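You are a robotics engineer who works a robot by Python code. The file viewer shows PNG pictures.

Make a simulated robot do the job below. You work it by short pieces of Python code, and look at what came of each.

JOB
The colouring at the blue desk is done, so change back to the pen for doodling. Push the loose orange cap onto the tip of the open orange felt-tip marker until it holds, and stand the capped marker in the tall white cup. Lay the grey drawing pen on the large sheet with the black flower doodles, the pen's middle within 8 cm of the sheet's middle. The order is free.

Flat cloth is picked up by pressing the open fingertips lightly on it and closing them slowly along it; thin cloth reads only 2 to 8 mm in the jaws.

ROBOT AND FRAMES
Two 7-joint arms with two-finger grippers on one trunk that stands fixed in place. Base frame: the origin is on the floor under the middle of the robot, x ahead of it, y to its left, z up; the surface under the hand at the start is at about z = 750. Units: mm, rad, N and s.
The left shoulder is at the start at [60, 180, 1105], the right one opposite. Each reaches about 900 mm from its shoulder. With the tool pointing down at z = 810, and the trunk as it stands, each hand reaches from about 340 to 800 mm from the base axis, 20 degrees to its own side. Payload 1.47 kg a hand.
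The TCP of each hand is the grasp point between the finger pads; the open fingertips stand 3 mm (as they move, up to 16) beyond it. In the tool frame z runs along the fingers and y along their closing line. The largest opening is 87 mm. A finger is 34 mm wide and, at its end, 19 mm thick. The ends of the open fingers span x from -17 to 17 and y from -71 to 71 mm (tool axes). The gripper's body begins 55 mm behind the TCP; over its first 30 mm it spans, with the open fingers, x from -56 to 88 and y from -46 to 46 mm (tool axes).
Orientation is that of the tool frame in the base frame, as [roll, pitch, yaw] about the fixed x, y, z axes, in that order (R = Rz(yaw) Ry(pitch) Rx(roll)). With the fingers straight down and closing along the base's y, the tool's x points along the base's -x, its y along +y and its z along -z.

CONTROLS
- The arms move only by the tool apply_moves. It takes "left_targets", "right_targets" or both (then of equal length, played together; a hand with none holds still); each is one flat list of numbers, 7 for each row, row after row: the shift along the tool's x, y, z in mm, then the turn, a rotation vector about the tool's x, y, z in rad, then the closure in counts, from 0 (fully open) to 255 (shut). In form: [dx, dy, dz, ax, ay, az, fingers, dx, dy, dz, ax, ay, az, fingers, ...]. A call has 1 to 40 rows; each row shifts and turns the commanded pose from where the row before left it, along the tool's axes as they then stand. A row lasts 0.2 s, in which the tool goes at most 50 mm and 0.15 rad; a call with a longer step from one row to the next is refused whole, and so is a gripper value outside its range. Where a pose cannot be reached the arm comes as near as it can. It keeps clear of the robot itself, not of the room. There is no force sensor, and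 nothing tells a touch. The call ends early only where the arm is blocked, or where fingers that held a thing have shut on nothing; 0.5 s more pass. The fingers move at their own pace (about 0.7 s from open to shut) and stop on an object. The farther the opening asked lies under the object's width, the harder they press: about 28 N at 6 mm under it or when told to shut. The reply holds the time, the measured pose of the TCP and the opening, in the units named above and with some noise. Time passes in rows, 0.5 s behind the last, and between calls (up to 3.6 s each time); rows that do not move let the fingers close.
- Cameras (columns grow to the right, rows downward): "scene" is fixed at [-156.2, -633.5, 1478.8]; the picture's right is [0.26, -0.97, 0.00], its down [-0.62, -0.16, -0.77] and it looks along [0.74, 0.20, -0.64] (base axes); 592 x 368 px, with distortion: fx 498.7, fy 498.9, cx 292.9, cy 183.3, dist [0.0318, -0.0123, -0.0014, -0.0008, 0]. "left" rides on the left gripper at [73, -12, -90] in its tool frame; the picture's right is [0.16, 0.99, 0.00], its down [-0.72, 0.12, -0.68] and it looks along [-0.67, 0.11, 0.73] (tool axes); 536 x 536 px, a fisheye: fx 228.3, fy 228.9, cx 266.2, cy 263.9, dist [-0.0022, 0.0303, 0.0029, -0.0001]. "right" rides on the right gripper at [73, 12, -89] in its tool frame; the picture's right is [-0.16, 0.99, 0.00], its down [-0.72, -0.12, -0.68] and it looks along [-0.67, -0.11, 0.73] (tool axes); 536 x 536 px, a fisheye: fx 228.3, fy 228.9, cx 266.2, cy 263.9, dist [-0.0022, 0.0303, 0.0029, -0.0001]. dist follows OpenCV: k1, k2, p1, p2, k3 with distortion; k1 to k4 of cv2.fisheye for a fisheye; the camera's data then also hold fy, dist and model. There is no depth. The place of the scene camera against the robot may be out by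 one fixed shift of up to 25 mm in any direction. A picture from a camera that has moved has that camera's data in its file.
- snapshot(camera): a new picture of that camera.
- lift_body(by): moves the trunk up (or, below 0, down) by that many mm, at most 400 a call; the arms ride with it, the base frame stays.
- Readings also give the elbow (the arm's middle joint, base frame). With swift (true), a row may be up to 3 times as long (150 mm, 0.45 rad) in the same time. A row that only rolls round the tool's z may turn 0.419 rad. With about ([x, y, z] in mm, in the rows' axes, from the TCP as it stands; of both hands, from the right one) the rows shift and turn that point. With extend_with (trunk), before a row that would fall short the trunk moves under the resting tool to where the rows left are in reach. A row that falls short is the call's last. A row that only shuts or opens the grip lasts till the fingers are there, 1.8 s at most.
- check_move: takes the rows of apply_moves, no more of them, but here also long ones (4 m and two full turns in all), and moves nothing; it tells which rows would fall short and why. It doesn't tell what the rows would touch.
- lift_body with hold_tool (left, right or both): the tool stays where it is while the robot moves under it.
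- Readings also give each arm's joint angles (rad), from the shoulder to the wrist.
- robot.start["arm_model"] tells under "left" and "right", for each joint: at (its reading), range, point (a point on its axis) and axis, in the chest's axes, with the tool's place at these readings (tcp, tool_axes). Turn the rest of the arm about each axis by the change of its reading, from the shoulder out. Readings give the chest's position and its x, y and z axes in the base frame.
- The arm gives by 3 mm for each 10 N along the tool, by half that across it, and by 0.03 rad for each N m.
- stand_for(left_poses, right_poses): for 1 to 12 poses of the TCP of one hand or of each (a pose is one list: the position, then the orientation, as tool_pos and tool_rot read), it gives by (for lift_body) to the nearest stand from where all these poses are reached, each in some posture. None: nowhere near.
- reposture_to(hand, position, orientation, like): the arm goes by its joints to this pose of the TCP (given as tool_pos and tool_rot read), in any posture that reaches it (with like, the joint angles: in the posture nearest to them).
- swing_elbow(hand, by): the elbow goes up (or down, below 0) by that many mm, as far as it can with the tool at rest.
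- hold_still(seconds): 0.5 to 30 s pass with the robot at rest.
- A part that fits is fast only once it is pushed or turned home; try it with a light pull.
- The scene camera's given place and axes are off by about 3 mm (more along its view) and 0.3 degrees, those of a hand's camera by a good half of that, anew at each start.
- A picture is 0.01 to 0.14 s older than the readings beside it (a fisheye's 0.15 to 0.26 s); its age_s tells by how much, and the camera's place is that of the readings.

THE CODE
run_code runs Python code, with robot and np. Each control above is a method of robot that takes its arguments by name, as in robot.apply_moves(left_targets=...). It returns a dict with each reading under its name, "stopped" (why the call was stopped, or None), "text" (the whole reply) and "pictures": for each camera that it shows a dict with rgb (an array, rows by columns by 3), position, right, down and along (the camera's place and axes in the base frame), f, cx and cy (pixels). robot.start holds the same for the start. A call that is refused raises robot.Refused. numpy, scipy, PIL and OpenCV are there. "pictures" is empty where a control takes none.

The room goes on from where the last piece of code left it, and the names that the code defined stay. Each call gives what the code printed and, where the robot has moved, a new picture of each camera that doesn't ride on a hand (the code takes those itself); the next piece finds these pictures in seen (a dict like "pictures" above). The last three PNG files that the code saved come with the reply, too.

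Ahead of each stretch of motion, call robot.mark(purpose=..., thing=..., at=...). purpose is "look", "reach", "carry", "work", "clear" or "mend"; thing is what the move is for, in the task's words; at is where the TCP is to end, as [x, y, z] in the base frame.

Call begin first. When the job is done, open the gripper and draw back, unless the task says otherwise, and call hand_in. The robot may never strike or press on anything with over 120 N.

Request:
begin()

```text
The code runs in /workdir/runs/start0.
clock: 0.0
left_tool_pos: [566.3, -10.6, 1061.6]
left_tool_rot: [3.141, -0.002, 3.141]
left_finger_gap: 86.6
left_joint angles: [-0.487, 0.721, -0.089, 1.506, -0.297, 1.082, 0.578]
left_elbow: [299.4, 149.5, 1378.5]
right_tool_pos: [317.6, -491.8, 1140.5]
right_tool_rot: [3.141, 0.0, 3.141]
right_finger_gap: 86.9
right_joint angles: [0.562, -0.106, -0.122, 1.916, -0.314, 1.122, -0.578]
right_elbow: [54.8, -307.0, 1447.9]
trunk travel left (down, up): [-104.0, 126.0]
chest position: [29.3, -0.5, 1104.7]
chest axes: [[1.0, 0.0002, 0.0], [-0.0002, 1.0, 0.0], [0.0, 0.0, 1.0]]
at 0 s; pictures: scene
```

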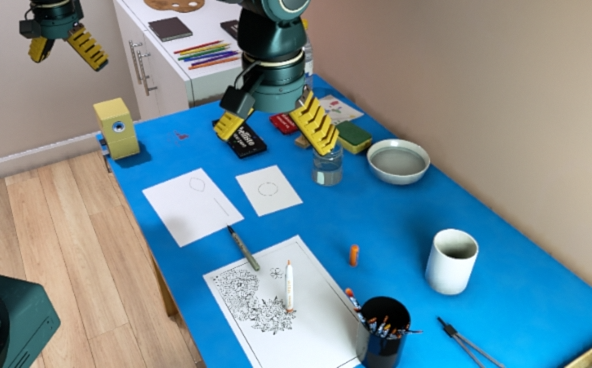

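```python
from PIL import Image
import json
print(robot.start.keys())
print(robot.start['arm_model'])
P={}
for c in ['scene','left','right']:
    r=robot.snapshot(camera=c)
    p=r['pictures'][c]; P[c]=p
    print(c,{k:v for k,v in p.items() if k!='rgb'})
    im=Image.fromarray(p['rgb']); im=im.resize((im.width*2,im.height*2),Image.LANCZOS); im.save(c+'.png')
```

```text
dict_keys(['stopped', 'text', 'clock', 'left_tool_pos', 'left_tool_rot', 'left_finger_gap', 'left_joint angles', 'left_elbow', 'right_tool_pos', 'right_tool_rot', 'right_finger_gap', 'right_joint angles', 'right_elbow', 'trunk travel left (down, up)', 'chest position', 'chest axes', 'pictures', 'arm_model'])
{'left': {'at': [-0.48747, 0.71995, -0.08884, 1.5057, -0.29601, 1.08193, 0.57805], 'range': [[-2.25147, 2.25147], [-1.46608, 2.05949], [-2.56563, 2.56563], [0.03491, 2.56563], [-2.86234, 2.86234], [-2.00713, 2.00713], [-3.00197, 3.00197]], 'point': [[30.0, 122.9, -155.6], [30.0, 179.7, 0.0], [93.6, 176.2, 88.7], [268.4, 149.9, 276.0], [368.0, 98.0, 257.2], [537.0, -12.2, 149.9], [537.0, -12.2, 79.9]], 'axis': [[0.0, 0.3429, 0.9394], [0.4685, 0.8299, -0.3029], [-0.5825, 0.0323, -0.8122], [0.4077, 0.8761, -0.2575], [-0.7396, 0.4822, 0.4696], [0.5462, 0.8377, 0.0], [0.0, 0.0, 1.0]], 'slides': [False, False, False, False, False, False, False], 'tcp': [537.0, -12.2, -42.5], 'tool_axes': [[-1.0, -0.0003, 0.0], [-0.0003, 1.0, 0.0], [0.0, 0.0, -1.0]]}, 'right': {'at': [0.56112, -0.10629, -0.12287, 1.91724, -0.31364, 1.12225, -0.5777], 'range': [[-2.25147, 2.25147], [-1.46608, 2.05949], [-2.56563, 2.56563], [0.03491, 2.56563], [-2.86234, 2.86234], [-2.00713, 2.00713], [-3.00197, 3.00197]], 'point': [[30.0, -122.9, -155.6], [30.0, -179.7, 0.0], [20.2, -211.1, 104.1], [26.2, -308.0, 342.7], [114.0, -379.1, 328.2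], [286.5, -491.5, 229.2], [286.5, -491.5, 159.2]], 'axis': [[0.0, 0.3429, -0.9394], [0.5322, 0.7953, 0.2903], [-0.0898, -0.2879, 0.9534], [0.6314, 0.7239, 0.2781], [0.755, -0.4919, -0.4336], [0.5459, 0.8378, 0.0], [0.0001, 0.0, -1.0]], 'slides': [False, False, False, False, False, False, False], 'tcp': [286.6, -491.5, 36.8], 'tool_axes': [[-1.0, -0.0002, -0.0001], [-0.0002, 1.0, 0.0], [0.0001, 0.0, -1.0]]}}
scene {'position': array([-156.2, -633.5, 1478.8]), 'right': array([ 0.2563, -0.9666,  0.    ]), 'down': array([-0.6202, -0.1644, -0.767 ]), 'along': array([ 0.7414,  0.1966, -0.6416]), 'f': 498.7, 'cx': 292.9, 'cy': 183.3, 'fy': 498.9, 'dist': array([ 0.0318, -0.0123, -0.0014, -0.0008,  0.    ]), 'model': 'radial', 'age_s': 0.037}
left {'position': array([ 494.3,  -24.2, 1152.6]), 'right': array([-1.578e-01,  9.875e-01,  2.000e-04]), 'down': array([0.7238, 0.1156, 0.6802]), 'along': array([ 0.6716,  0.1075, -0.733 ]), 'f': 228.3, 'cx': 266.2, 'cy': 263.9, 'fy': 228.9, 'dist': array([-0.0022,  0.0303,  0.0029, -0.0001]), 'model': 'fisheye', 'age_s': 0.218}
right {'position': array([ 243. , -481.4, 1232. ]), 'right': array([ 1.578e-01,  9.875e-01, -3.000e-04]), 'down': array([ 0.7238, -0.1155,  0.6803]), 'along': array([ 0.6717, -0.1075, -0.733 ]), 'f': 228.3, 'cx': 266.2, 'cy': 263.9, 'fy': 228.9, 'dist': array([-0.0022,  0.0303,  0.0029, -0.0001]), 'model': 'fisheye', 'age_s': 0.228}
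at 0 s; pictures: scene.png, left.png, right.png
```

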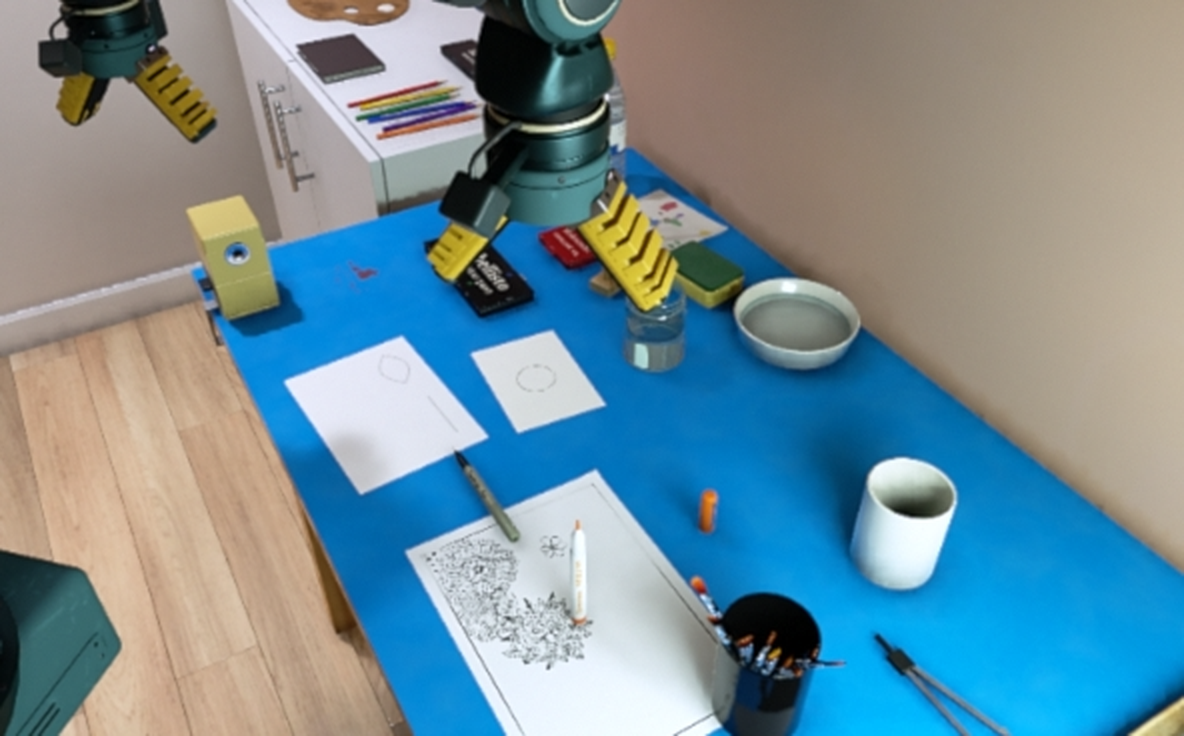

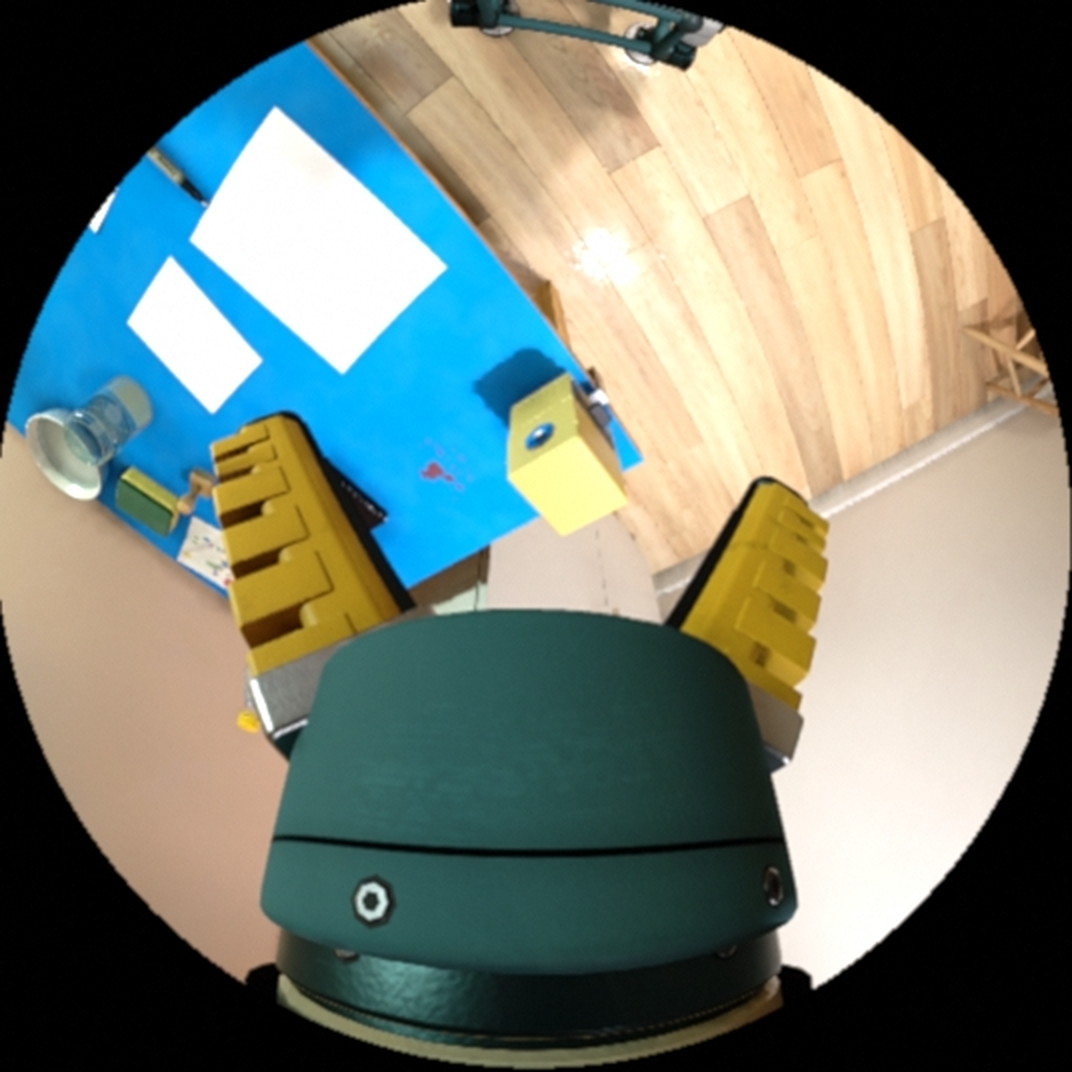

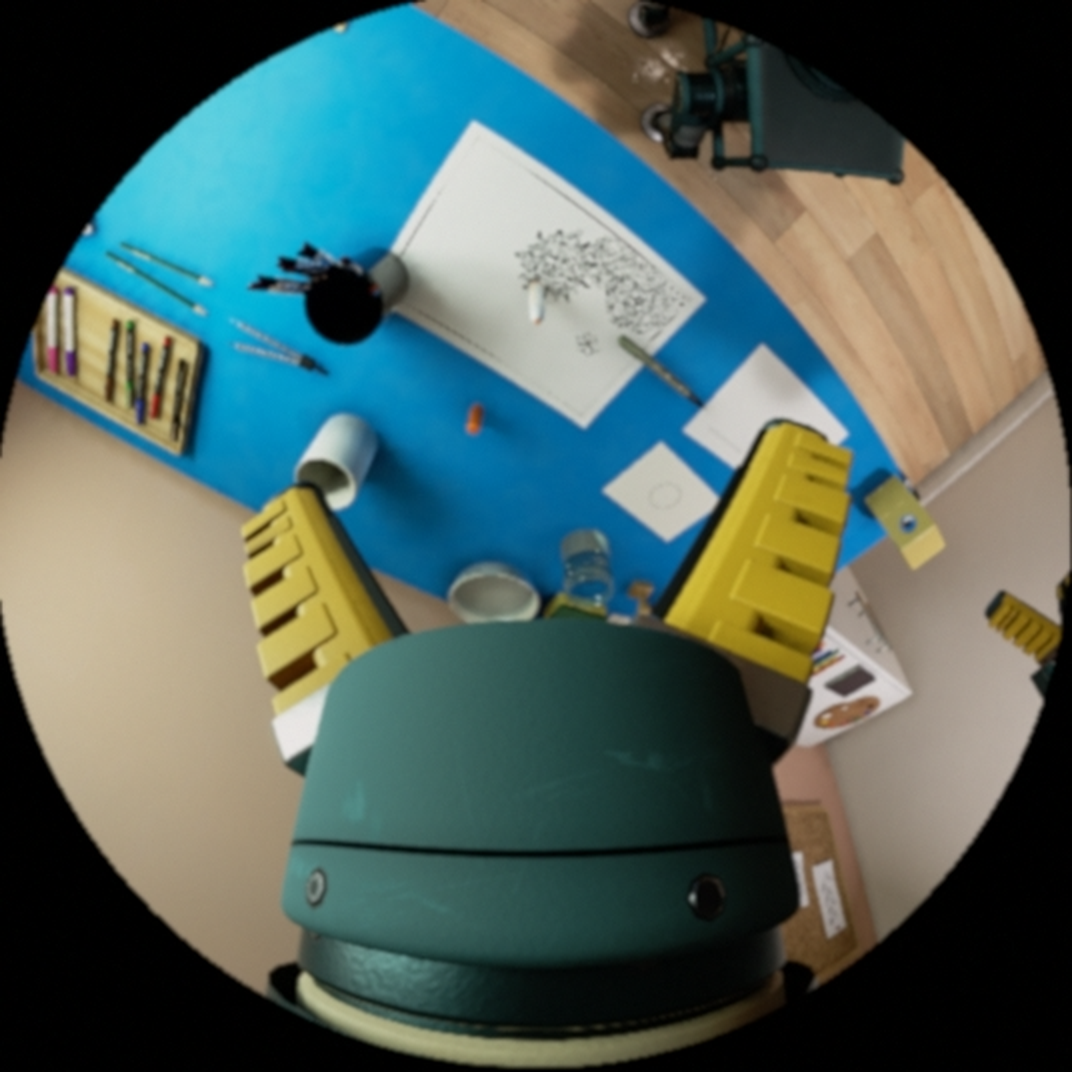

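```python
import cv2
from PIL import ImageDraw
from scipy.spatial.transform import Rotation as Rot
np.set_printoptions(precision=3,suppress=True,linewidth=150)
def K(p): return np.array([[p['f'],0,p['cx']],[0,p.get('fy',p['f']),p['cy']],[0,0,1.]])
def CR(p): return np.stack([p['right'],p['down'],p['along']],1)
def ray(p,uv):
    a=np.array(uv,float).reshape(1,1,2)
    if p['model']=='fisheye': n=cv2.fisheye.undistortPoints(a,K(p),np.array(p['dist'],float))
    else: n=cv2.undistortPoints(a,K(p),np.array(p['dist'],float))
    d=CR(p)@np.array([*n.ravel(),1.]); return np.array(p['position'],float),d/np.linalg.norm(d)
def onz(p,uv,z):
    o,d=ray(p,uv); return o+d*(z-o[2])/d[2]
def proj(p,X):
    X=np.atleast_2d(np.array(X,float)); c=(X-p['position'])@CR(p)
    if p['model']=='fisheye':
        r=np.hypot(c[:,0],c[:,1]); th=np.arctan2(r,c[:,2]); k=p['dist']
        td=th*(1+k[0]*th**2+k[1]*th**4+k[2]*th**6+k[3]*th**8)
        s=td/np.maximum(r,1e-9)
        return np.stack([p['f']*c[:,0]*s+p['cx'],p['fy']*c[:,1]*s+p['cy']],1)
    u,_=cv2.projectPoints(c.reshape(-1,1,3),np.zeros(3),np.zeros(3),K(p),np.array(p['dist'],float)); return u.reshape(-1,2)
def tri(obs):
    A=np.zeros((3,3));b=np.zeros(3);L=[]
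    for p,uv in obs:
        o,d=ray(p,uv);M=np.eye(3)-np.outer(d,d);A+=M;b+=M@o;L.append((M,o))
    X=np.linalg.solve(A,b); return X,[round(float(np.linalg.norm(M@(X-o))),2) for M,o in L]
def crop(p,box,s,name,grid=10,pts=None,gain=1.0):
    x0,y0,x1,y1=box
    a=np.clip(p['rgb'].astype(float)*gain,0,255).astype(np.uint8)
    im=Image.fromarray(a).crop(box).resize(((x1-x0)*s,(y1-y0)*s),Image.BICUBIC)
    d=ImageDraw.Draw(im)
    if grid:
        for x in range(-(-x0//grid)*grid,x1,grid):
            X=(x-x0+.5)*s; d.line([(X,0),(X,8)],fill=(255,0,0)); d.text((X+2,8),str(x),fill=(255,0,0))
            for y in range(-(-y0//grid)*grid,y1,grid):
                Y=(y-y0+.5)*s; d.point([(X,Y),(X+1,Y),(X,Y+1),(X+1,Y+1)],fill=(255,0,255))
        for y in range(-(-y0//grid)*grid,y1,grid):
            Y=(y-y0+.5)*s; d.line([(0,Y),(8,Y)],fill=(255,0,0)); d.text((10,Y-4),str(y),fill=(255,0,0))
    if pts is not None:
        for u,v in pts:
            X=(u-x0+.5)*s;Y=(v-y0+.5)*s; d.ellipse([X-1.5,Y-1.5,X+1.5,Y+1.5],fill=(0,255,0))
    im.save(name)
def avgshot(c,n=6):
    ps=[robot.snapshot(camera=c)['pictures'][c] for i in range(n)]
    p=dict(ps[-1]); p['rgb']=np.mean([q['rgb'].astype(float) for q in ps],0).round().astype(np.uint8)
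    for k in ['position','right','down','along']: p[k]=np.mean([q[k] for q in ps],0)
    return p
S0=avgshot('scene');R0=avgshot('right');L0=avgshot('left')
crop(S0,(210,210,380,340),7,'a.png')
crop(R0,(220,120,370,230),8,'b.png')
crop(S0,(330,210,500,368),6,'c.png')
```

```text
at 0 s; pictures: a.png, b.png, c.png
```

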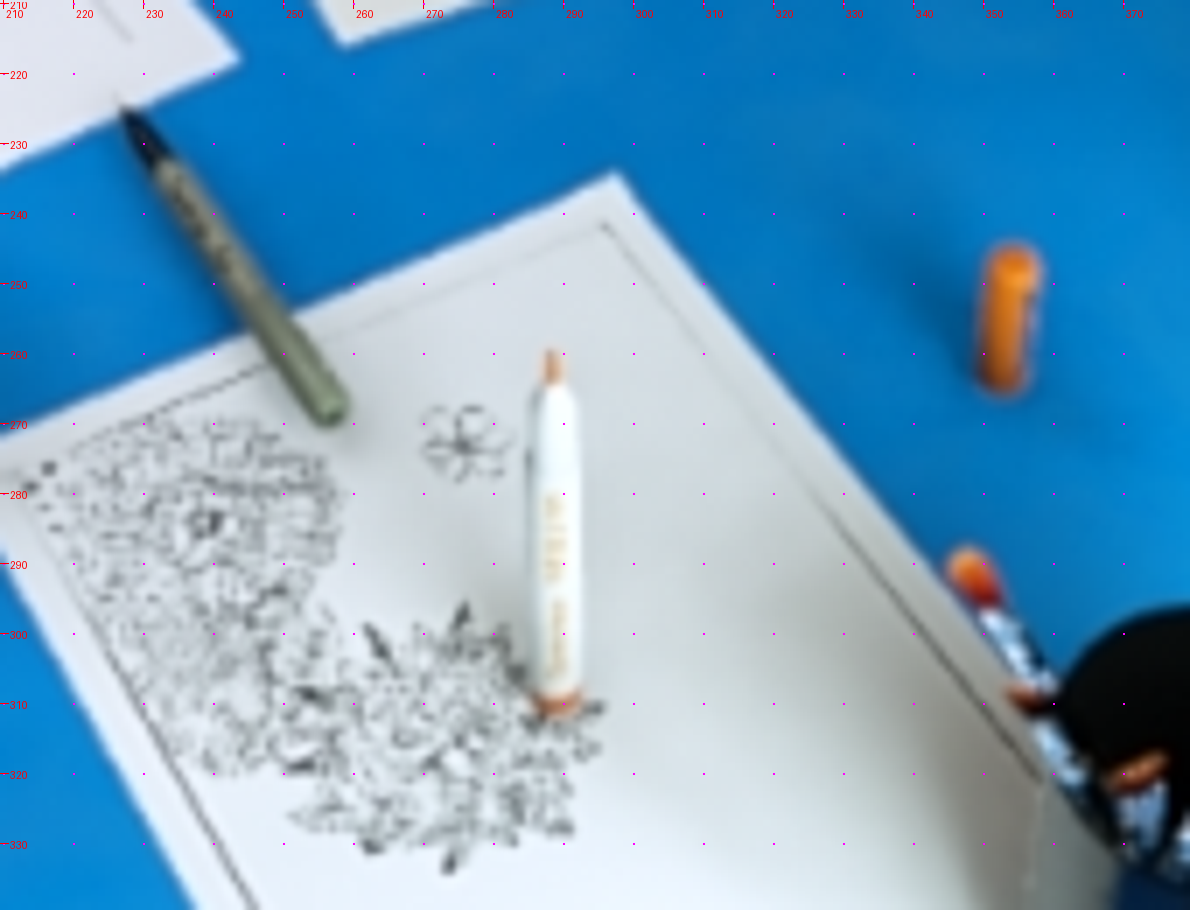

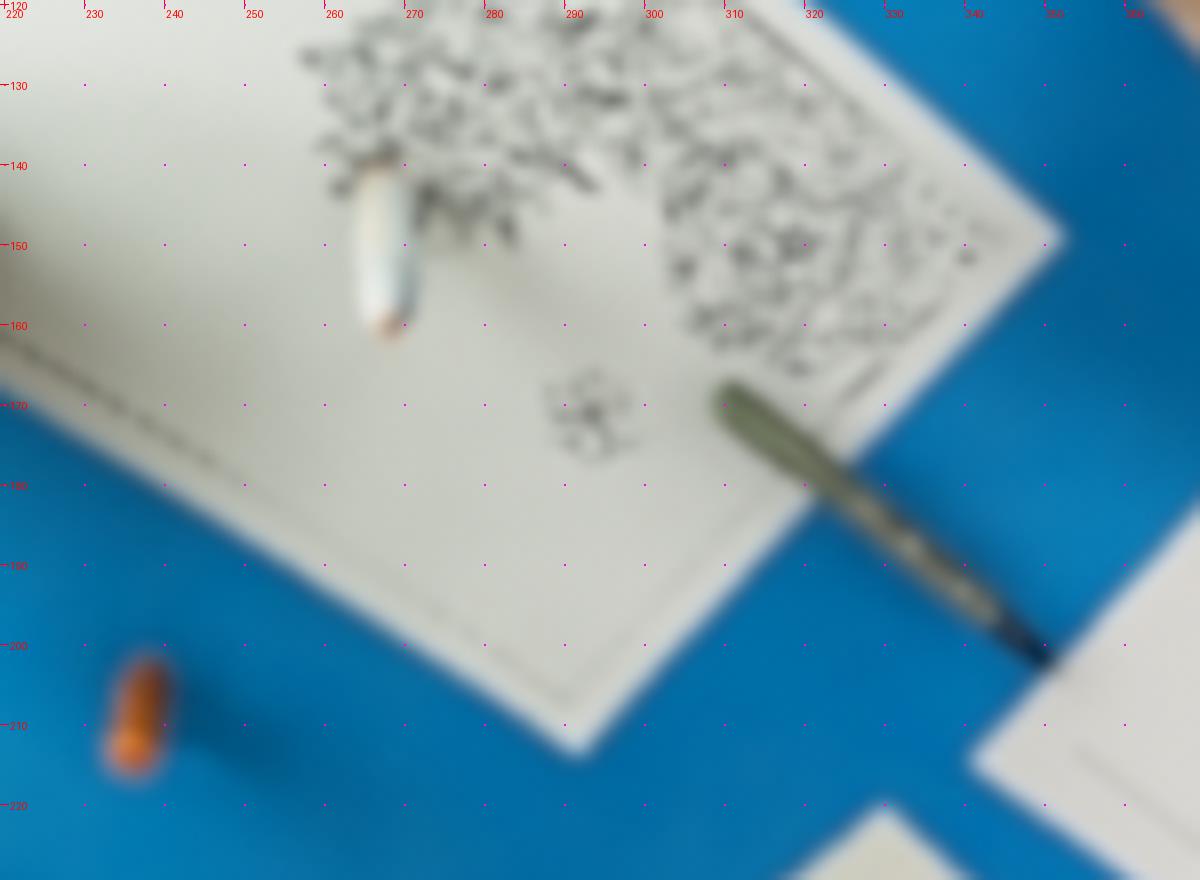

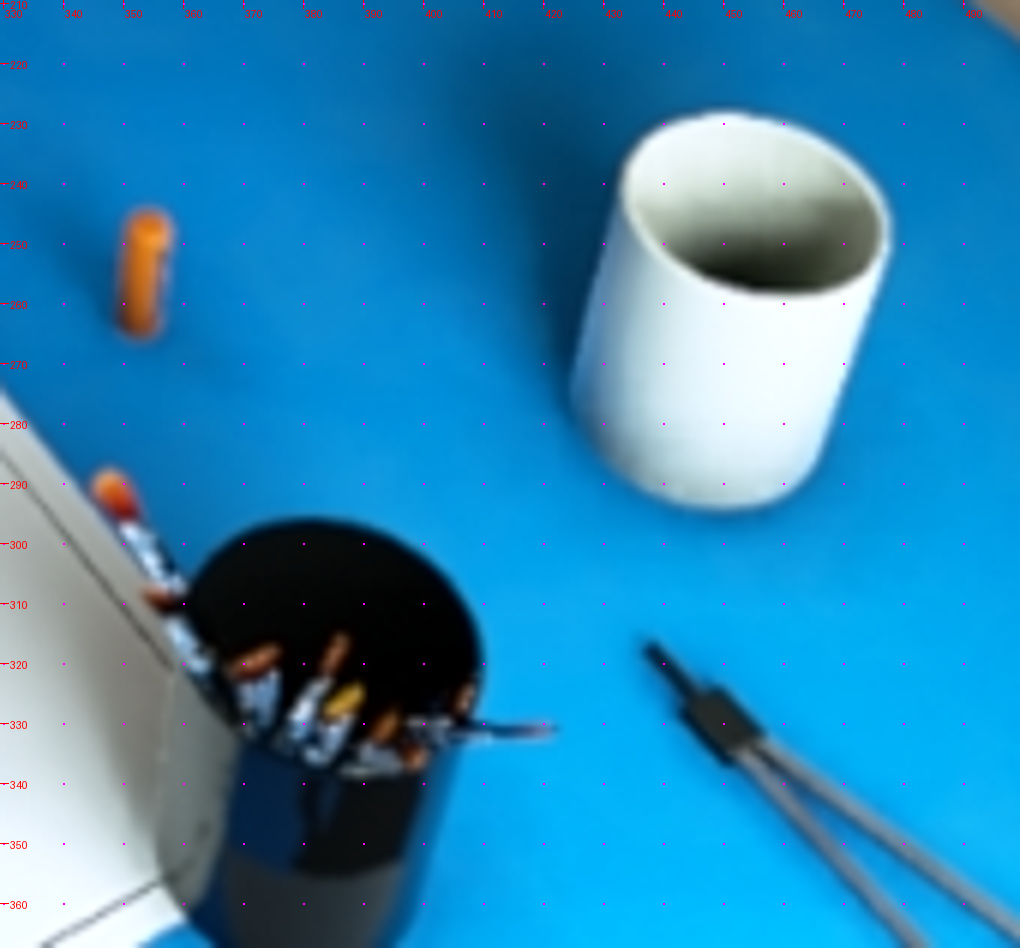

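```python
pts={'sheetFarL':((297.3,233.7),(291.8,214.7)),'sheetNearL':((202.5,275),(353.3,149.2)),'flower':((275.5,273),(293.3,171.2)),
'mtip':((288.2,259.5),(268.2,160.7)),'mbase':((289,309),(267.0,142)),'captop':((354,247.5),(235.8,213.3)),'capbase':((352.3,263),(237.7,204.5)),
'penback':((256.7,268.5),(309.5,168.3)),'pentip':((227,225),(351.5,203)),'sheet2':((244,218.3),(340,214.5)),'sheet3':((258.3,216.3),(330,219.3)),'cuprim':((455.3,243.3),(163,242))}
for k,(a,b) in pts.items():
    X,e=tri([(S0,a),(R0,b)]); print(k,X,e,onz(S0,a,750),onz(R0,b,750))
for uv in [(237,60),(353.3,149.2),(291.8,214.7)]: print(onz(R0,uv,750))
crop(R0,(110,100,260,270),7,'b.png')
crop(L0,(30,40,240,220),5,'a.png')
crop(S0,(130,150,320,280),6,'c.png')
```

```text
sheetFarL [ 526.109 -463.44   759.742] [1.81, 1.81] [ 533.995 -459.731  750.   ] [ 533.147 -464.583  750.   ]
sheetNearL [ 379.452 -317.429  757.767] [1.47, 1.47] [ 385.184 -315.608  750.   ] [ 381.536 -313.187  750.   ]
flower [ 417.341 -449.454  759.696] [1.29, 1.29] [ 424.441 -445.814  750.   ] [ 421.505 -449.988  750.   ]
mtip [ 347.247 -493.863  886.936] [1.47, 1.47] [ 462.654 -460.043  750.   ] [ 389.642 -500.623  750.   ]
mbase [ 344.523 -495.078  763.185] [1.24, 1.24] [ 353.107 -491.422  750.   ] [ 347.951 -496.614  750.   ]
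captop [ 474.181 -583.092  807.592] [2.05, 2.05] [ 526.036 -577.338  750.   ] [ 507.464 -598.74   750.   ]
capbase [ 475.577 -583.507  764.007] [2.49, 2.49] [ 485.582 -580.801  750.   ] [ 484.514 -588.635  750.   ]
penback [ 411.675 -415.164  768.273] [1.22, 1.22] [ 425.825 -408.383  750.   ] [ 418.781 -413.736  750.   ]
pentip [ 511.425 -317.458  760.327] [0.06, 0.06] [ 521.018 -312.852  750.   ] [ 517.311 -313.932  750.   ]
sheet2 [ 543.649 -343.591  755.703] [1.06, 1.06] [ 548.89  -340.265  750.   ] [ 547.552 -342.977  750.   ]
sheet3 [ 551.836 -371.439  760.717] [0.12, 0.12] [ 562.356 -367.419  750.   ] [ 558.905 -369.048  750.   ]
cuprim [ 486.605 -751.656  852.746] [2.09, 2.09] [ 588.945 -769.715  750.   ] [ 555.363 -827.296  750.   ]
[ 171.902 -524.584  750.   ]
[ 381.536 -313.187  750.   ]
[ 533.147 -464.583  750.   ]
at 0 s; pictures: b.png, a.png, c.png
```

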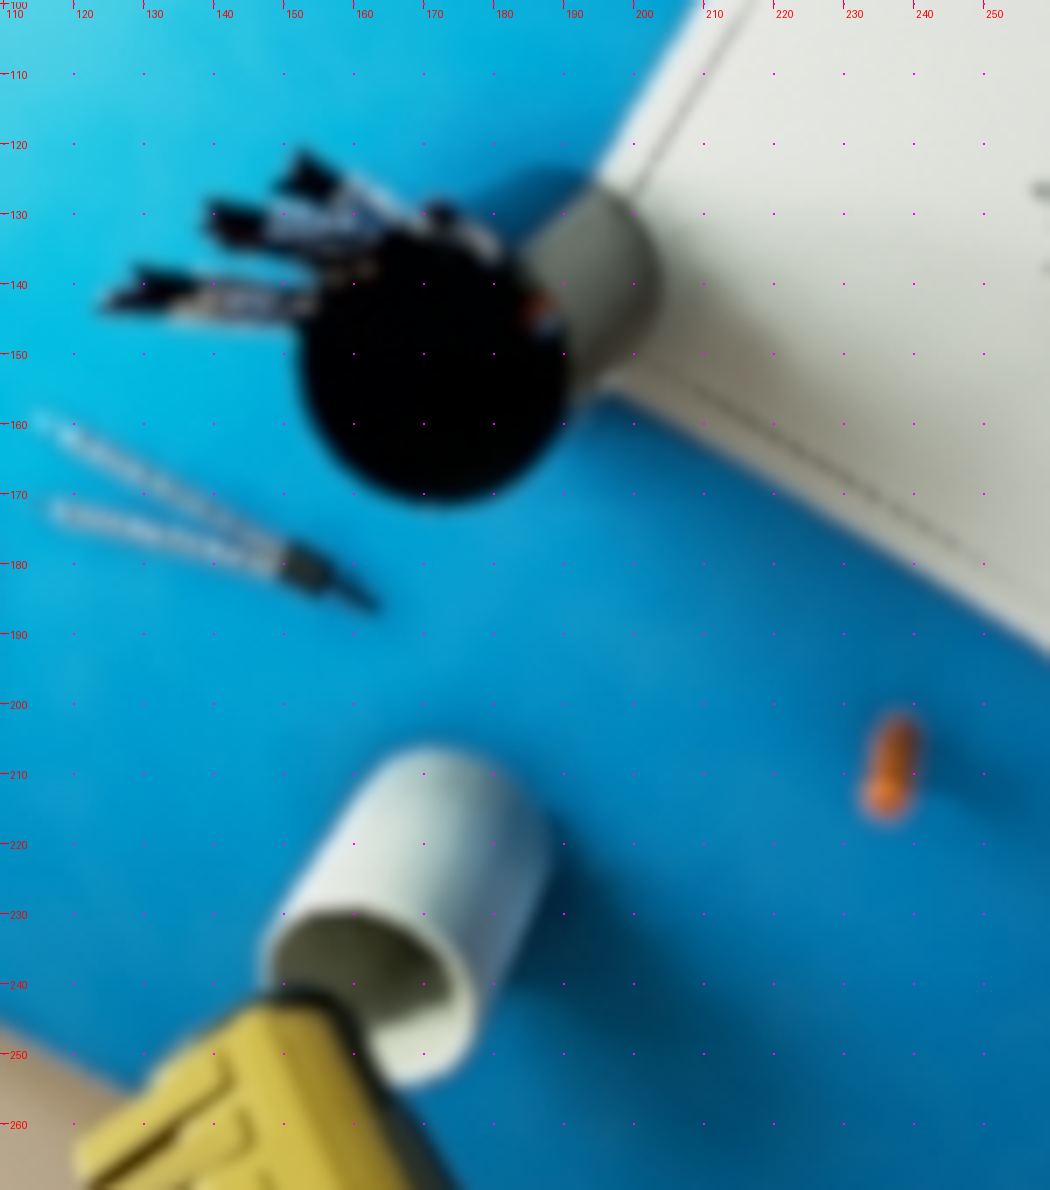

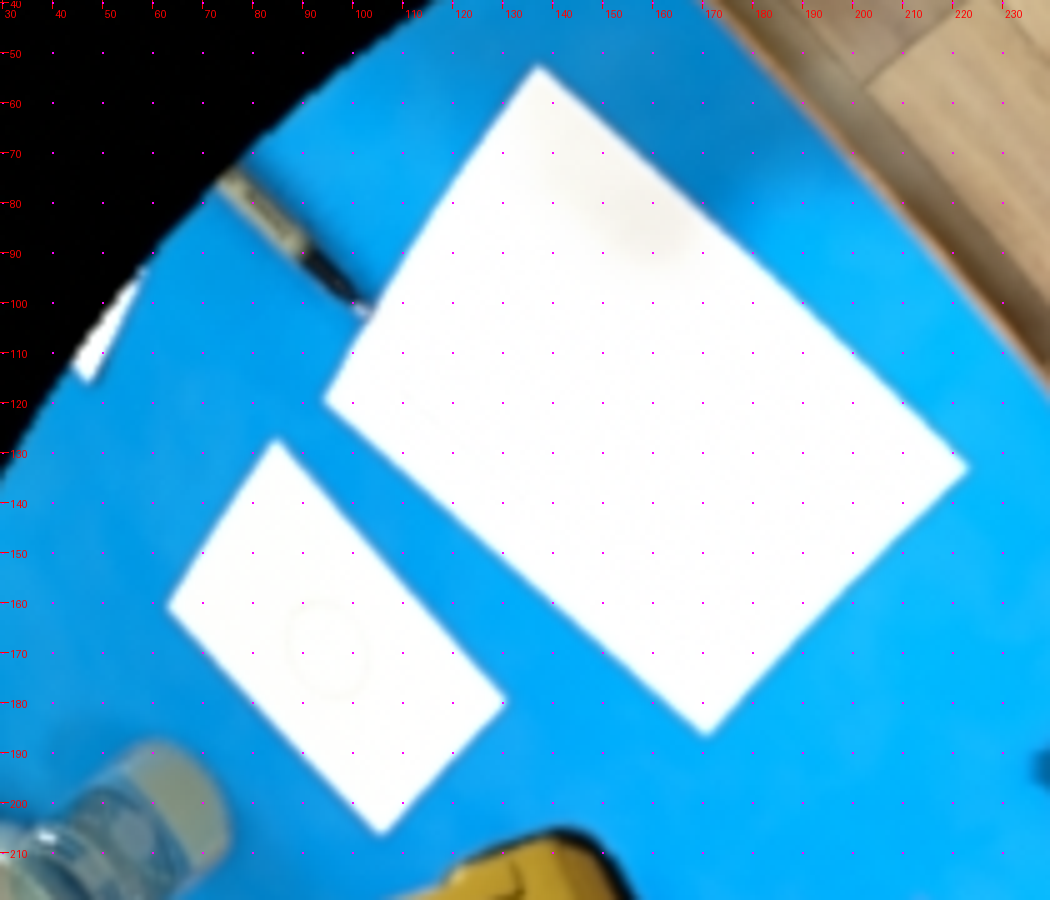

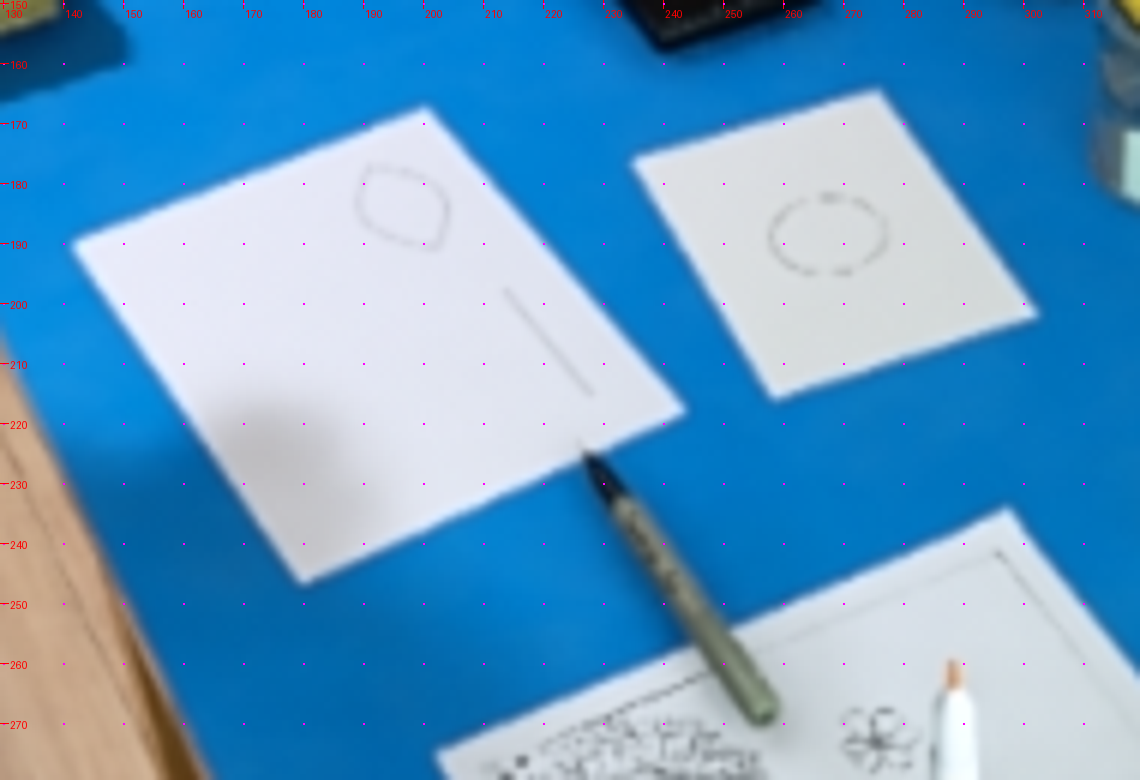

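```python
cs={'A1':((179.7,247.2),(137,52),(381.3,171.5)),'A2':((244.2,217.8),(93.8,119.5),(340,214.5)),'A3':((200.5,166.7),(170.8,187),None),'A4':((140.8,190),(223.7,133),None),
'B1':((258.3,216.3),(84.5,126.7),(330,219.3)),'B2':((302.8,202),(62.5,161),(301,245.3)),'B3':((275.7,164),(105.7,206.7),(333.7,271.3)),'B4':((234.2,176),(131,179.5),None)}
for k,(s,l,r) in cs.items():
    print(k,'SL',*tri([(S0,s),(L0,l)]), '| z750 S',onz(S0,s,750)[:2],'L',onz(L0,l,750)[:2], ('R',onz(R0,r,750)[:2],'LR',tri([(L0,l),(R0,r)])) if r else '')
print(robot.snapshot(camera='right')['text'])
```

```text
A1 SL [ 436.681 -245.105  751.521] [1.08, 1.08] | z750 S [ 438.924 -244.847] L [ 435.716 -245.097] ('R', array([ 437.804, -241.211]), 'LR', (array([ 436.277, -243.061,  753.731]), [0.02, 0.02]))
A2 SL [ 547.734 -341.66   753.348] [0.46, 0.46] | z750 S [ 550.429 -340.174] L [ 548.546 -344.736] ('R', array([ 547.552, -342.977]), 'LR', (array([ 547.759, -343.446,  750.957]), [0.75, 0.75]))
A3 SL [ 687.943 -183.684  751.045] [0.12, 0.12] | z750 S [ 689.001 -183.021] L [ 688.559 -184.179] 
A4 SL [576.199 -85.952 748.456] [1.53, 1.53] | z750 S [576.13  -87.824] L [574.707 -84.671] 
B1 SL [ 560.283 -368.388  752.443] [0.27, 0.27] | z750 S [ 562.356 -367.419] L [ 560.906 -370.745] ('R', array([ 558.905, -369.048]), 'LR', (array([ 559.82 , -369.46 ,  750.509]), [1.13, 1.13]))
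B2 SL [ 628.13  -448.594  753.706] [1.5, 1.5] | z750 S [ 630.096 -447.324] L [ 630.718 -454.129] ('R', array([ 631.948, -448.39 ]), 'LR', (array([ 628.756, -448.82 ,  754.6  ]), [0.43, 0.43]))
B3 SL [ 742.127 -353.373  753.172] [0.82, 0.82] | z750 S [ 744.824 -352.092] L [ 744.984 -356.724] ('R', array([ 747.706, -352.81 ]), 'LR', (array([ 743.002, -353.819,  753.933]), [0.42, 0.42]))
B4 SL [ 674.951 -272.779  751.531] [0.11, 0.11] | z750 S [ 676.547 -272.004] L [ 675.749 -273.818] 
taken
at 0 s; pictures: none, as the robot has not moved
```

```python
print('brush1',tri([(S0,(347.5,290)),(R0,(187,143))]))
print('potrim',tri([(S0,(384.5,317)),(R0,(171.5,152))]))
print('brushR',tri([(S0,(421,331)),(R0,(124,143))]))
print([robot.snapshot(camera='right')['pictures']['right']['position'] for i in range(4)], R0['position'])
print(robot.snapshot(camera='right').keys())
def rotm(rpy): return Rot.from_euler('xyz',rpy).as_matrix()
RD=np.diag([-1.,1,-1])
def Rdown(yaw_deg=0,lean_deg=0,lean_dir_deg=0):
    # lean: fingers point outward toward the horizontal direction lean_dir
    a=np.radians(lean_dir_deg); ax=np.array([np.sin(a),-np.cos(a),0])
    return Rot.from_rotvec(ax*np.radians(lean_deg)).as_matrix()@Rot.from_euler('z',yaw_deg,degrees=True).as_matrix()@RD
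cmd={'right':[np.array([316.3,-492.,1141.5]),RD.copy(),0],'left':[np.array([566.4,-12.,1062.]),RD.copy(),0]}
def rows_from(start,poses):
    p,R=start[0],start[1]; out=[]
    for q,Q,g in poses:
        out+= list(R.T@(np.array(q)-p))+list(Rot.from_matrix(R.T@Q).as_rotvec())+[int(round(g))]
        p,R=np.array(q,float),Q
    return [float(x) for x in out]
def chk(hand,poses):
    r=robot.check_move(**{hand+'_targets':rows_from(cmd[hand],poses)}); print(r['text']); return r
for yaw in [0,-45]:
  for lean in [0,6,12]:
    print('yaw',yaw,'lean',lean)
    Q=Rdown(yaw,lean,-53); b=np.array([490,-757,870.]); 
    chk('right',[([482,-587,860],Rdown(yaw),0),([482,-587,790],Rdown(yaw),0),([440,-560,930],Rdown(yaw),0),([346,-496,930],Rdown(yaw),0),([346,-496,870],Rdown(yaw),0),([346,-496,990],Rdown(yaw),0),(b-125*Q[:,2],Q,0),(b-[0,0,112]-125*Q[:,2],Q,0)])
crop(S0,(200,50,360,170),7,'a.png'); crop(S0,(10,0,130,90),8,'b.png')
```

```text
brush1 (array([ 287.302, -596.641,  920.318]), [2.37, 2.37])
potrim (array([ 304.427, -653.38 ,  854.919]), [2.37, 2.37])
brushR (array([ 257.071, -700.971,  907.211]), [2.68, 2.68])
[array([ 243. , -481.4, 1232. ]), array([ 243. , -481.4, 1232. ]), array([ 243. , -481.4, 1232. ]), array([ 243. , -481.4, 1232. ])] [ 243.  -481.4 1232. ]
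dict_keys(['stopped', 'text', 'taken', 'pictures'])
yaw 0 lean 0
right hand would fall short: row 7, 8 (row 7: the arm is stretched; short by 20.0 mm and 0.0 rad; no clear posture reaches the last pose from here; it does with the tool turned by [-0.524, 0.0, 0.0] rad about the base axes; with extend_with the robot looks for a place from which the rows are in reach)
yaw 0 lean 6
every row is in reach
yaw 0 lean 12
every row is in reach
yaw -45 lean 0
right hand would fall short: row 7, 8 (row 7: the arm is stretched; short by 20.0 mm and 0.0 rad; no clear posture reaches the last pose from here; it does with the tool turned by [-0.367, -0.367, 0.0] rad about the base axes; with extend_with the robot looks for a place from which the rows are in reach)
yaw -45 lean 6
every row is in reach
yaw -45 lean 12
every row is in reach
at 0 s; pictures: scene, a.png, b.png
```

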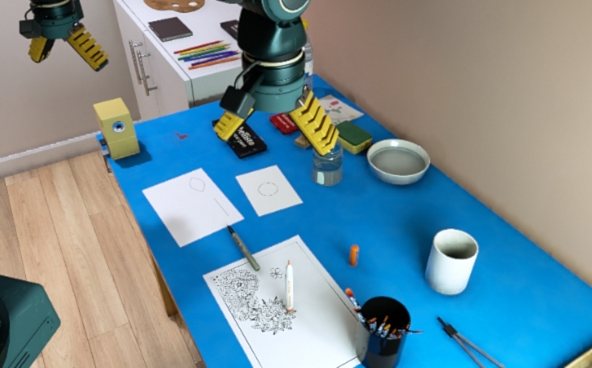

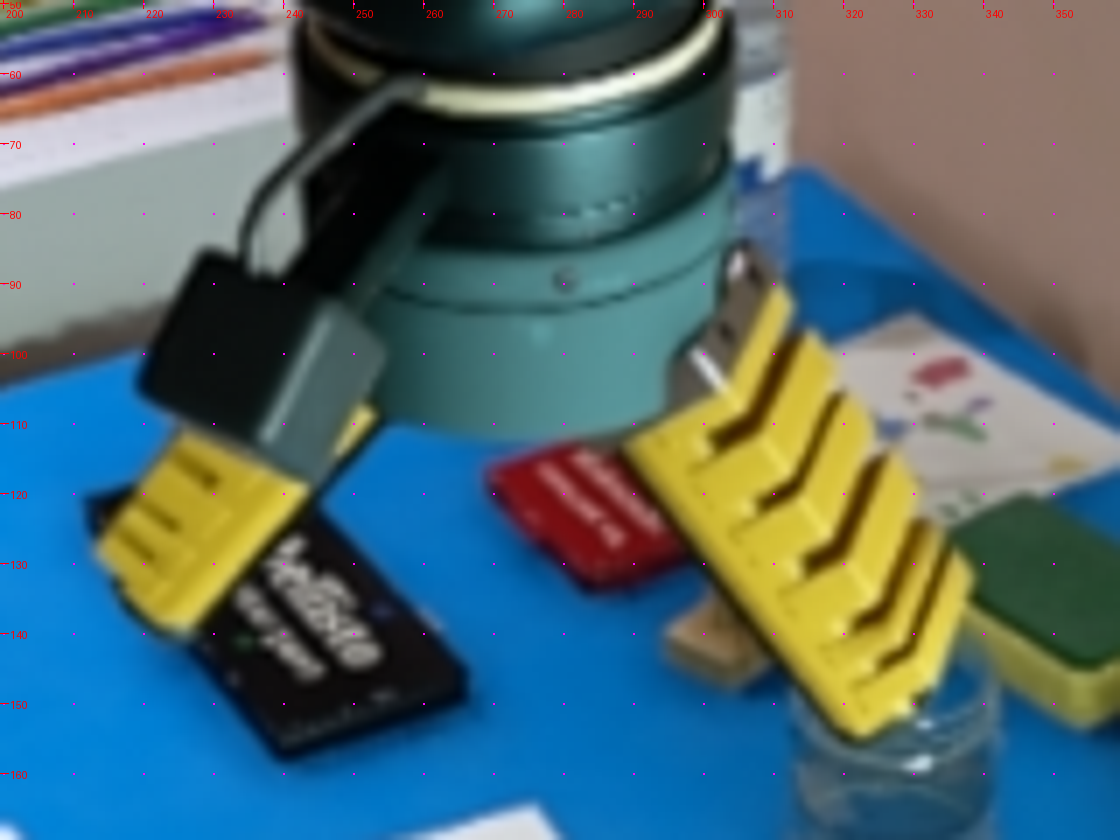

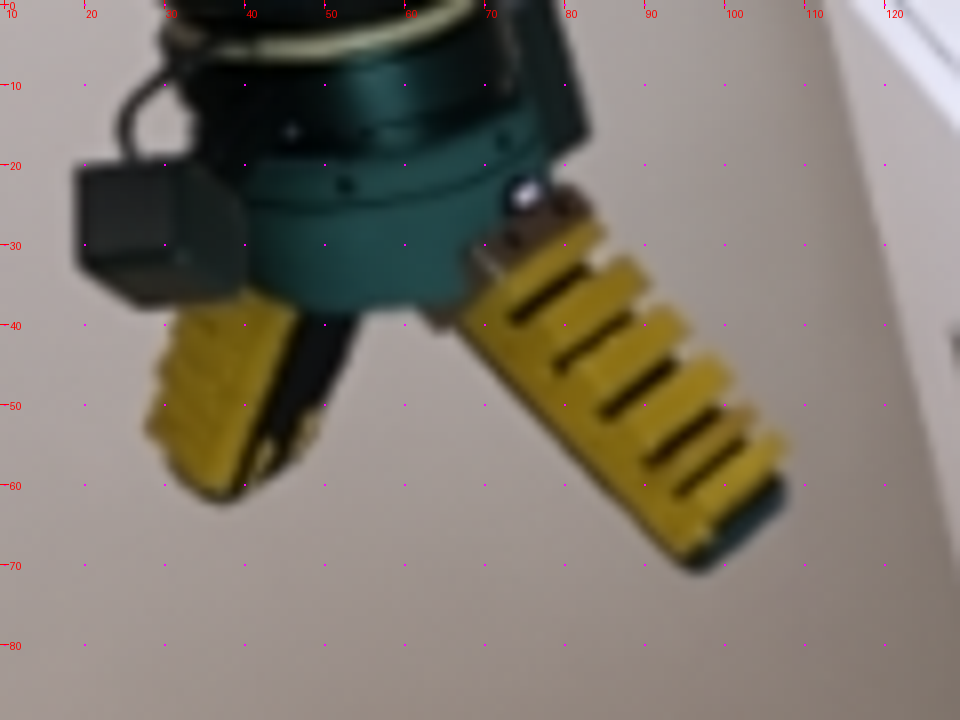

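```python
from scipy.spatial.transform import Slerp
from scipy.interpolate import PchipInterpolator
def Rside(az,tilt): # fingers point to azimuth az, tilt deg under the horizon, camera on top
    return Rdown(az,90-tilt,az)
def path(hand,wps,n=None,vmax=45,wmax=0.135,start=None,ease=0.25):
    st=start or cmd[hand]
    W=[st]+[[np.array(p,float),R,g] for p,R,g in wps]
    seg=[max(np.linalg.norm(b[0]-a[0])/vmax,Rot.from_matrix(a[1].T@b[1]).magnitude()/wmax,1e-3) for a,b in zip(W[:-1],W[1:])]
    s=np.r_[0,np.cumsum(seg)]
    fp=PchipInterpolator(s,np.array([w[0] for w in W])); fr=Slerp(s,Rot.from_matrix([w[1] for w in W]))
    m=n or max(1,int(np.ceil(s[-1]/(1-ease))))
    while True:
        t=np.linspace(0,1,2001); v=np.minimum(1,np.minimum(t,1-t)/ease+0.05); c=np.cumsum(v); c=(c-c[0])/(c[-1]-c[0])
        u=np.clip(np.interp(np.arange(1,m+1)/m,t,c)*s[-1],0,s[-1])
        out=[(fp(x),fr(x).as_matrix(),np.interp(x,s,[w[2] for w in W])) for x in u]
        r=np.array(rows_from(st,out)).reshape(-1,7)
        if n or (np.linalg.norm(r[:,:3],axis=1).max()<49.5 and np.linalg.norm(r[:,3:6],axis=1).max()<0.148): return out
        m+=1
def both(lw,rw,**k):
    n=max(len(path('left',lw,**k)),len(path('right',rw,**k))); return path('left',lw,n=n,**k),path('right',rw,n=n,**k)
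def args(left=None,right=None):
    a={}
    if left: a['left_targets']=rows_from(cmd['left'],left)
    if right: a['right_targets']=rows_from(cmd['right'],right)
    return a
def check(left=None,right=None): print(robot.check_move(**args(left,right))['text'])
LOG=[]
def go(left=None,right=None):
    r=robot.apply_moves(**args(left,right))
    for h,ps in (('left',left),('right',right)):
        if ps: cmd[h]=[np.array(ps[-1][0],float),ps[-1][1].copy(),ps[-1][2]]
    print('stopped:',r['stopped'],'clock',r['clock'],'chest',r['chest position'])
    for h in ('left','right'):
        print(h,'meas',r[h+'_tool_pos'],'meas-cmd',np.array(r[h+'_tool_pos'])-cmd[h][0],'rot err',Rot.from_matrix(rotm(r[h+'_tool_rot'])@cmd[h][1].T).as_rotvec(),'gap',r[h+'_finger_gap'],'elbow',r[h+'_elbow'])
    LOG.append(r); return r
M=np.array([346,-496.]); C=np.array([482,-587.])
for az,tilt in [(-60,8),(-70,8),(-50,8)]:
    RL=Rside(az,tilt); RR=Rdown(25)
    gl=np.r_[M,813]-4*RL[:,2]; pre=gl-65*RL[:,2]
    l,r=both([(gl-170*RL[:,2]+[40,0,35],Rside(az,tilt+8),100),(pre,RL,110)],[([*C+[-10,5],920],RR,110),([*C,850],RR,120)])
    print(az,len(l)); check(l,r)
    l2=l+[(gl,RL,110),(gl,RL,255),(gl,RL,255),(gl,RL,255)]
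    r2=r+[([*C,790],RR,120),([*C,930],RR,215),([*M,930],RR,215),([*M,862],RR,215)]
    check(l2,r2)
```

```text
-60 20
left hand would fall short: row 14, 15, 16, 17, 18, 19, 20 (row 14: the arm would meet the robot's body; short by 19.0 mm and 0.07 rad; another posture of the arm reaches the last pose; with extend_with the robot looks for a place from which the rows are in reach)
left hand would fall short: row 14, 15, 16, 17, 18, 19, 20, 21, 22 (row 14: the arm would meet the robot's body; short by 19.0 mm and 0.07 rad; another posture of the arm reaches the last pose; with extend_with the robot looks for a place from which the rows are in reach)
right hand would fall short: row 22 (row 22: the arm would meet the other arm; short by 83.0 mm and 0.0 rad; another posture of the arm reaches the last pose; with extend_with the robot looks for a place from which the rows are in reach)
-70 21
every row is in reach
every row is in reach
-50 19
left hand would fall short: row 11, 12, 13, 14, 15, 16, 17, 18, 19 (row 11: the arm would meet the robot's body; short by 32.0 mm and 0.105 rad; another posture of the arm reaches the last pose; with extend_with the robot looks for a place from which the rows are in reach)
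left hand would fall short: row 11, 12, 13, 14, 15, 16, 17, 18, 19, 20, 21, 22, 23 (row 11: the arm would meet the robot's body; short by 32.0 mm and 0.105 rad; another posture of the arm reaches the last pose; with extend_with the robot looks for a place from which the rows are in reach)
at 0 s; pictures: scene
```

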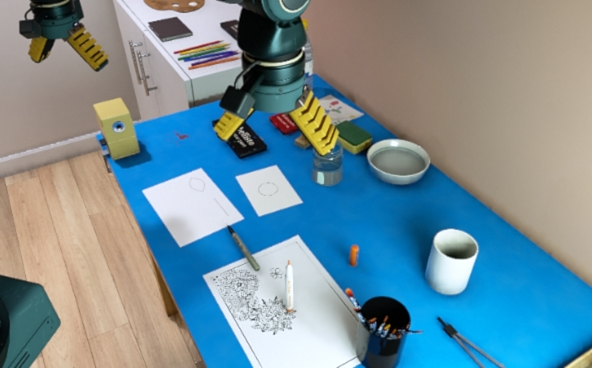

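```python
az,tilt=-80,8
RL=Rside(az,tilt); RR=Rdown(25)
gl=np.r_[M,813]-4*RL[:,2]; pre=gl-65*RL[:,2]
print(RL,gl,pre)
l,r=both([(gl-170*RL[:,2]+[30,0,35],Rside(az+5,tilt+8),100),(pre,RL,110)],[([*C+[-10,5],920],RR,110),([*C,850],RR,120)])
print(az,len(l)); check(l,r)
l2=l+[(gl,RL,110),(gl,RL,255),(gl,RL,255),(gl,RL,255)]
r2=r+[([*C,790],RR,120),([*C,930],RR,215),([*M,930],RR,215),([*M,855],RR,215)]
check(l2,r2)
for a,b in zip(l,r): print(a[0],a[1][:,2],int(a[2]),b[0],int(b[2]))
print('sharpener',tri([(S0,(114,113)),(L0,(283,242))]))
```

```text
[[-0.024  0.985  0.172]
 [ 0.137  0.174 -0.975]
 [-0.99  -0.    -0.139]] [ 345.312 -492.099  813.557] [ 334.135 -428.71   822.603]
-80 21
every row is in reach
every row is in reach
[ 562.622  -13.484 1060.547] [ 0.012 -0.009 -1.   ] 1 [ 319.075 -493.632 1139.547] 1
[ 554.037  -17.121 1057.136] [ 0.038 -0.03  -0.999] 3 [ 325.383 -497.342 1134.99 ] 4
[ 540.919  -23.416 1051.617] [ 0.078 -0.065 -0.995] 7 [ 335.023 -503.01  1127.688] 8
[ 523.695  -33.125 1043.766] [ 0.13  -0.115 -0.985] 12 [ 347.684 -510.452 1117.432] 14
[ 502.948  -47.196 1033.298] [ 0.19  -0.182 -0.965] 19 [ 362.932 -519.406 1103.955] 22
[ 481.462  -64.849 1021.118] [ 0.248 -0.258 -0.934] 26 [ 378.708 -528.657 1088.503] 30
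[ 461.405  -84.592 1008.301] [ 0.297 -0.336 -0.894] 34 [ 393.405 -537.258 1072.453] 39
[ 442.782 -106.246  994.893] [ 0.336 -0.416 -0.845] 41 [ 407.008 -545.195 1055.846] 47
[ 425.598 -129.633  980.941] [ 0.365 -0.495 -0.789] 48 [ 419.499 -552.456 1038.725] 56
[ 409.857 -154.572  966.491] [ 0.382 -0.572 -0.726] 56 [ 430.863 -559.026 1021.133] 64
[ 395.564 -180.885  951.589] [ 0.388 -0.646 -0.658] 63 [ 441.083 -564.894 1003.112] 72
[ 382.723 -208.395  936.283] [ 0.382 -0.716 -0.585] 70 [ 450.142 -570.045  984.705] 81
[ 371.339 -236.921  920.619] [ 0.365 -0.78  -0.509] 78 [ 458.025 -574.466  965.953] 89
[ 361.417 -266.285  904.644] [ 0.336 -0.838 -0.431] 85 [ 464.715 -578.145  946.9  ] 98
[ 352.962 -296.308  888.404] [ 0.297 -0.888 -0.352] 92 [ 470.195 -581.068  927.587] 106
[ 345.977 -326.812  871.946] [ 0.248 -0.929 -0.275] 100 [ 474.573 -583.322  907.737] 111
[ 340.828 -358.37   855.931] [ 0.223 -0.948 -0.228] 103 [ 477.909 -585.044  888.455] 114
[ 337.529 -386.901  842.289] [ 0.202 -0.96  -0.191] 106 [ 480.019 -586.108  872.615] 116
[ 335.567 -408.756  832.007] [ 0.186 -0.969 -0.164] 108 [ 481.212 -586.673  860.808] 118
[ 334.53  -422.731  825.429] [ 0.176 -0.973 -0.147] 109 [ 481.795 -586.922  853.254] 119
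[ 334.135 -428.71   822.603] [ 0.172 -0.975 -0.139] 110 [ 482. -587.  850.] 120
sharpener (array([726.12 ,  42.35 , 839.038]), [0.03, 0.03])
at 0 s; pictures: scene
```

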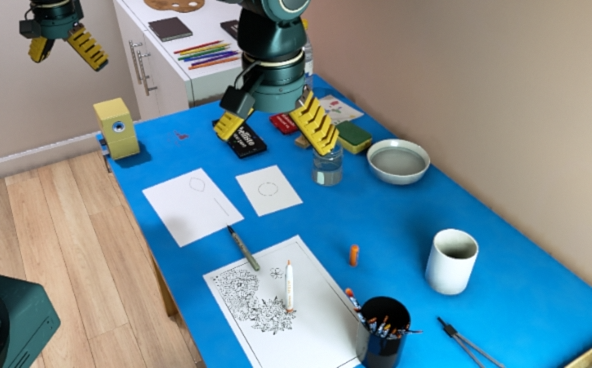

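```python
robot.mark(purpose='reach',thing='orange cap (right hand) and open orange marker (left hand)',at=[482,-587,850])
res=go(l,r)
L1=avgshot('left');R1=avgshot('right');S1=avgshot('scene')
crop(L1,(0,0,536,536),2,'a.png',grid=50);crop(R1,(0,0,536,536),2,'b.png',grid=50);crop(S1,(0,0,592,368),2,'c.png',grid=0)
```

```text
stopped: stopped in row 21 (left hand): the arm was blocked; the commanded pose is now the measured one clock 4.6 chest [30.0, -0.2, 1107.1]
left meas [336.2, -408.6, 832.4] meas-cmd [ 2.065 20.11   9.797] rot err [0.029 0.006 0.016] gap 50.9 elbow [225.2, -138.3, 1180.9]
right meas [482.4, -586.5, 859.2] meas-cmd [0.4 0.5 9.2] rot err [0.003 0.    0.002] gap 48.7 elbow [271.5, -431.7, 1266.0]
at 5 s; pictures: scene, a.png, b.png, c.png
```

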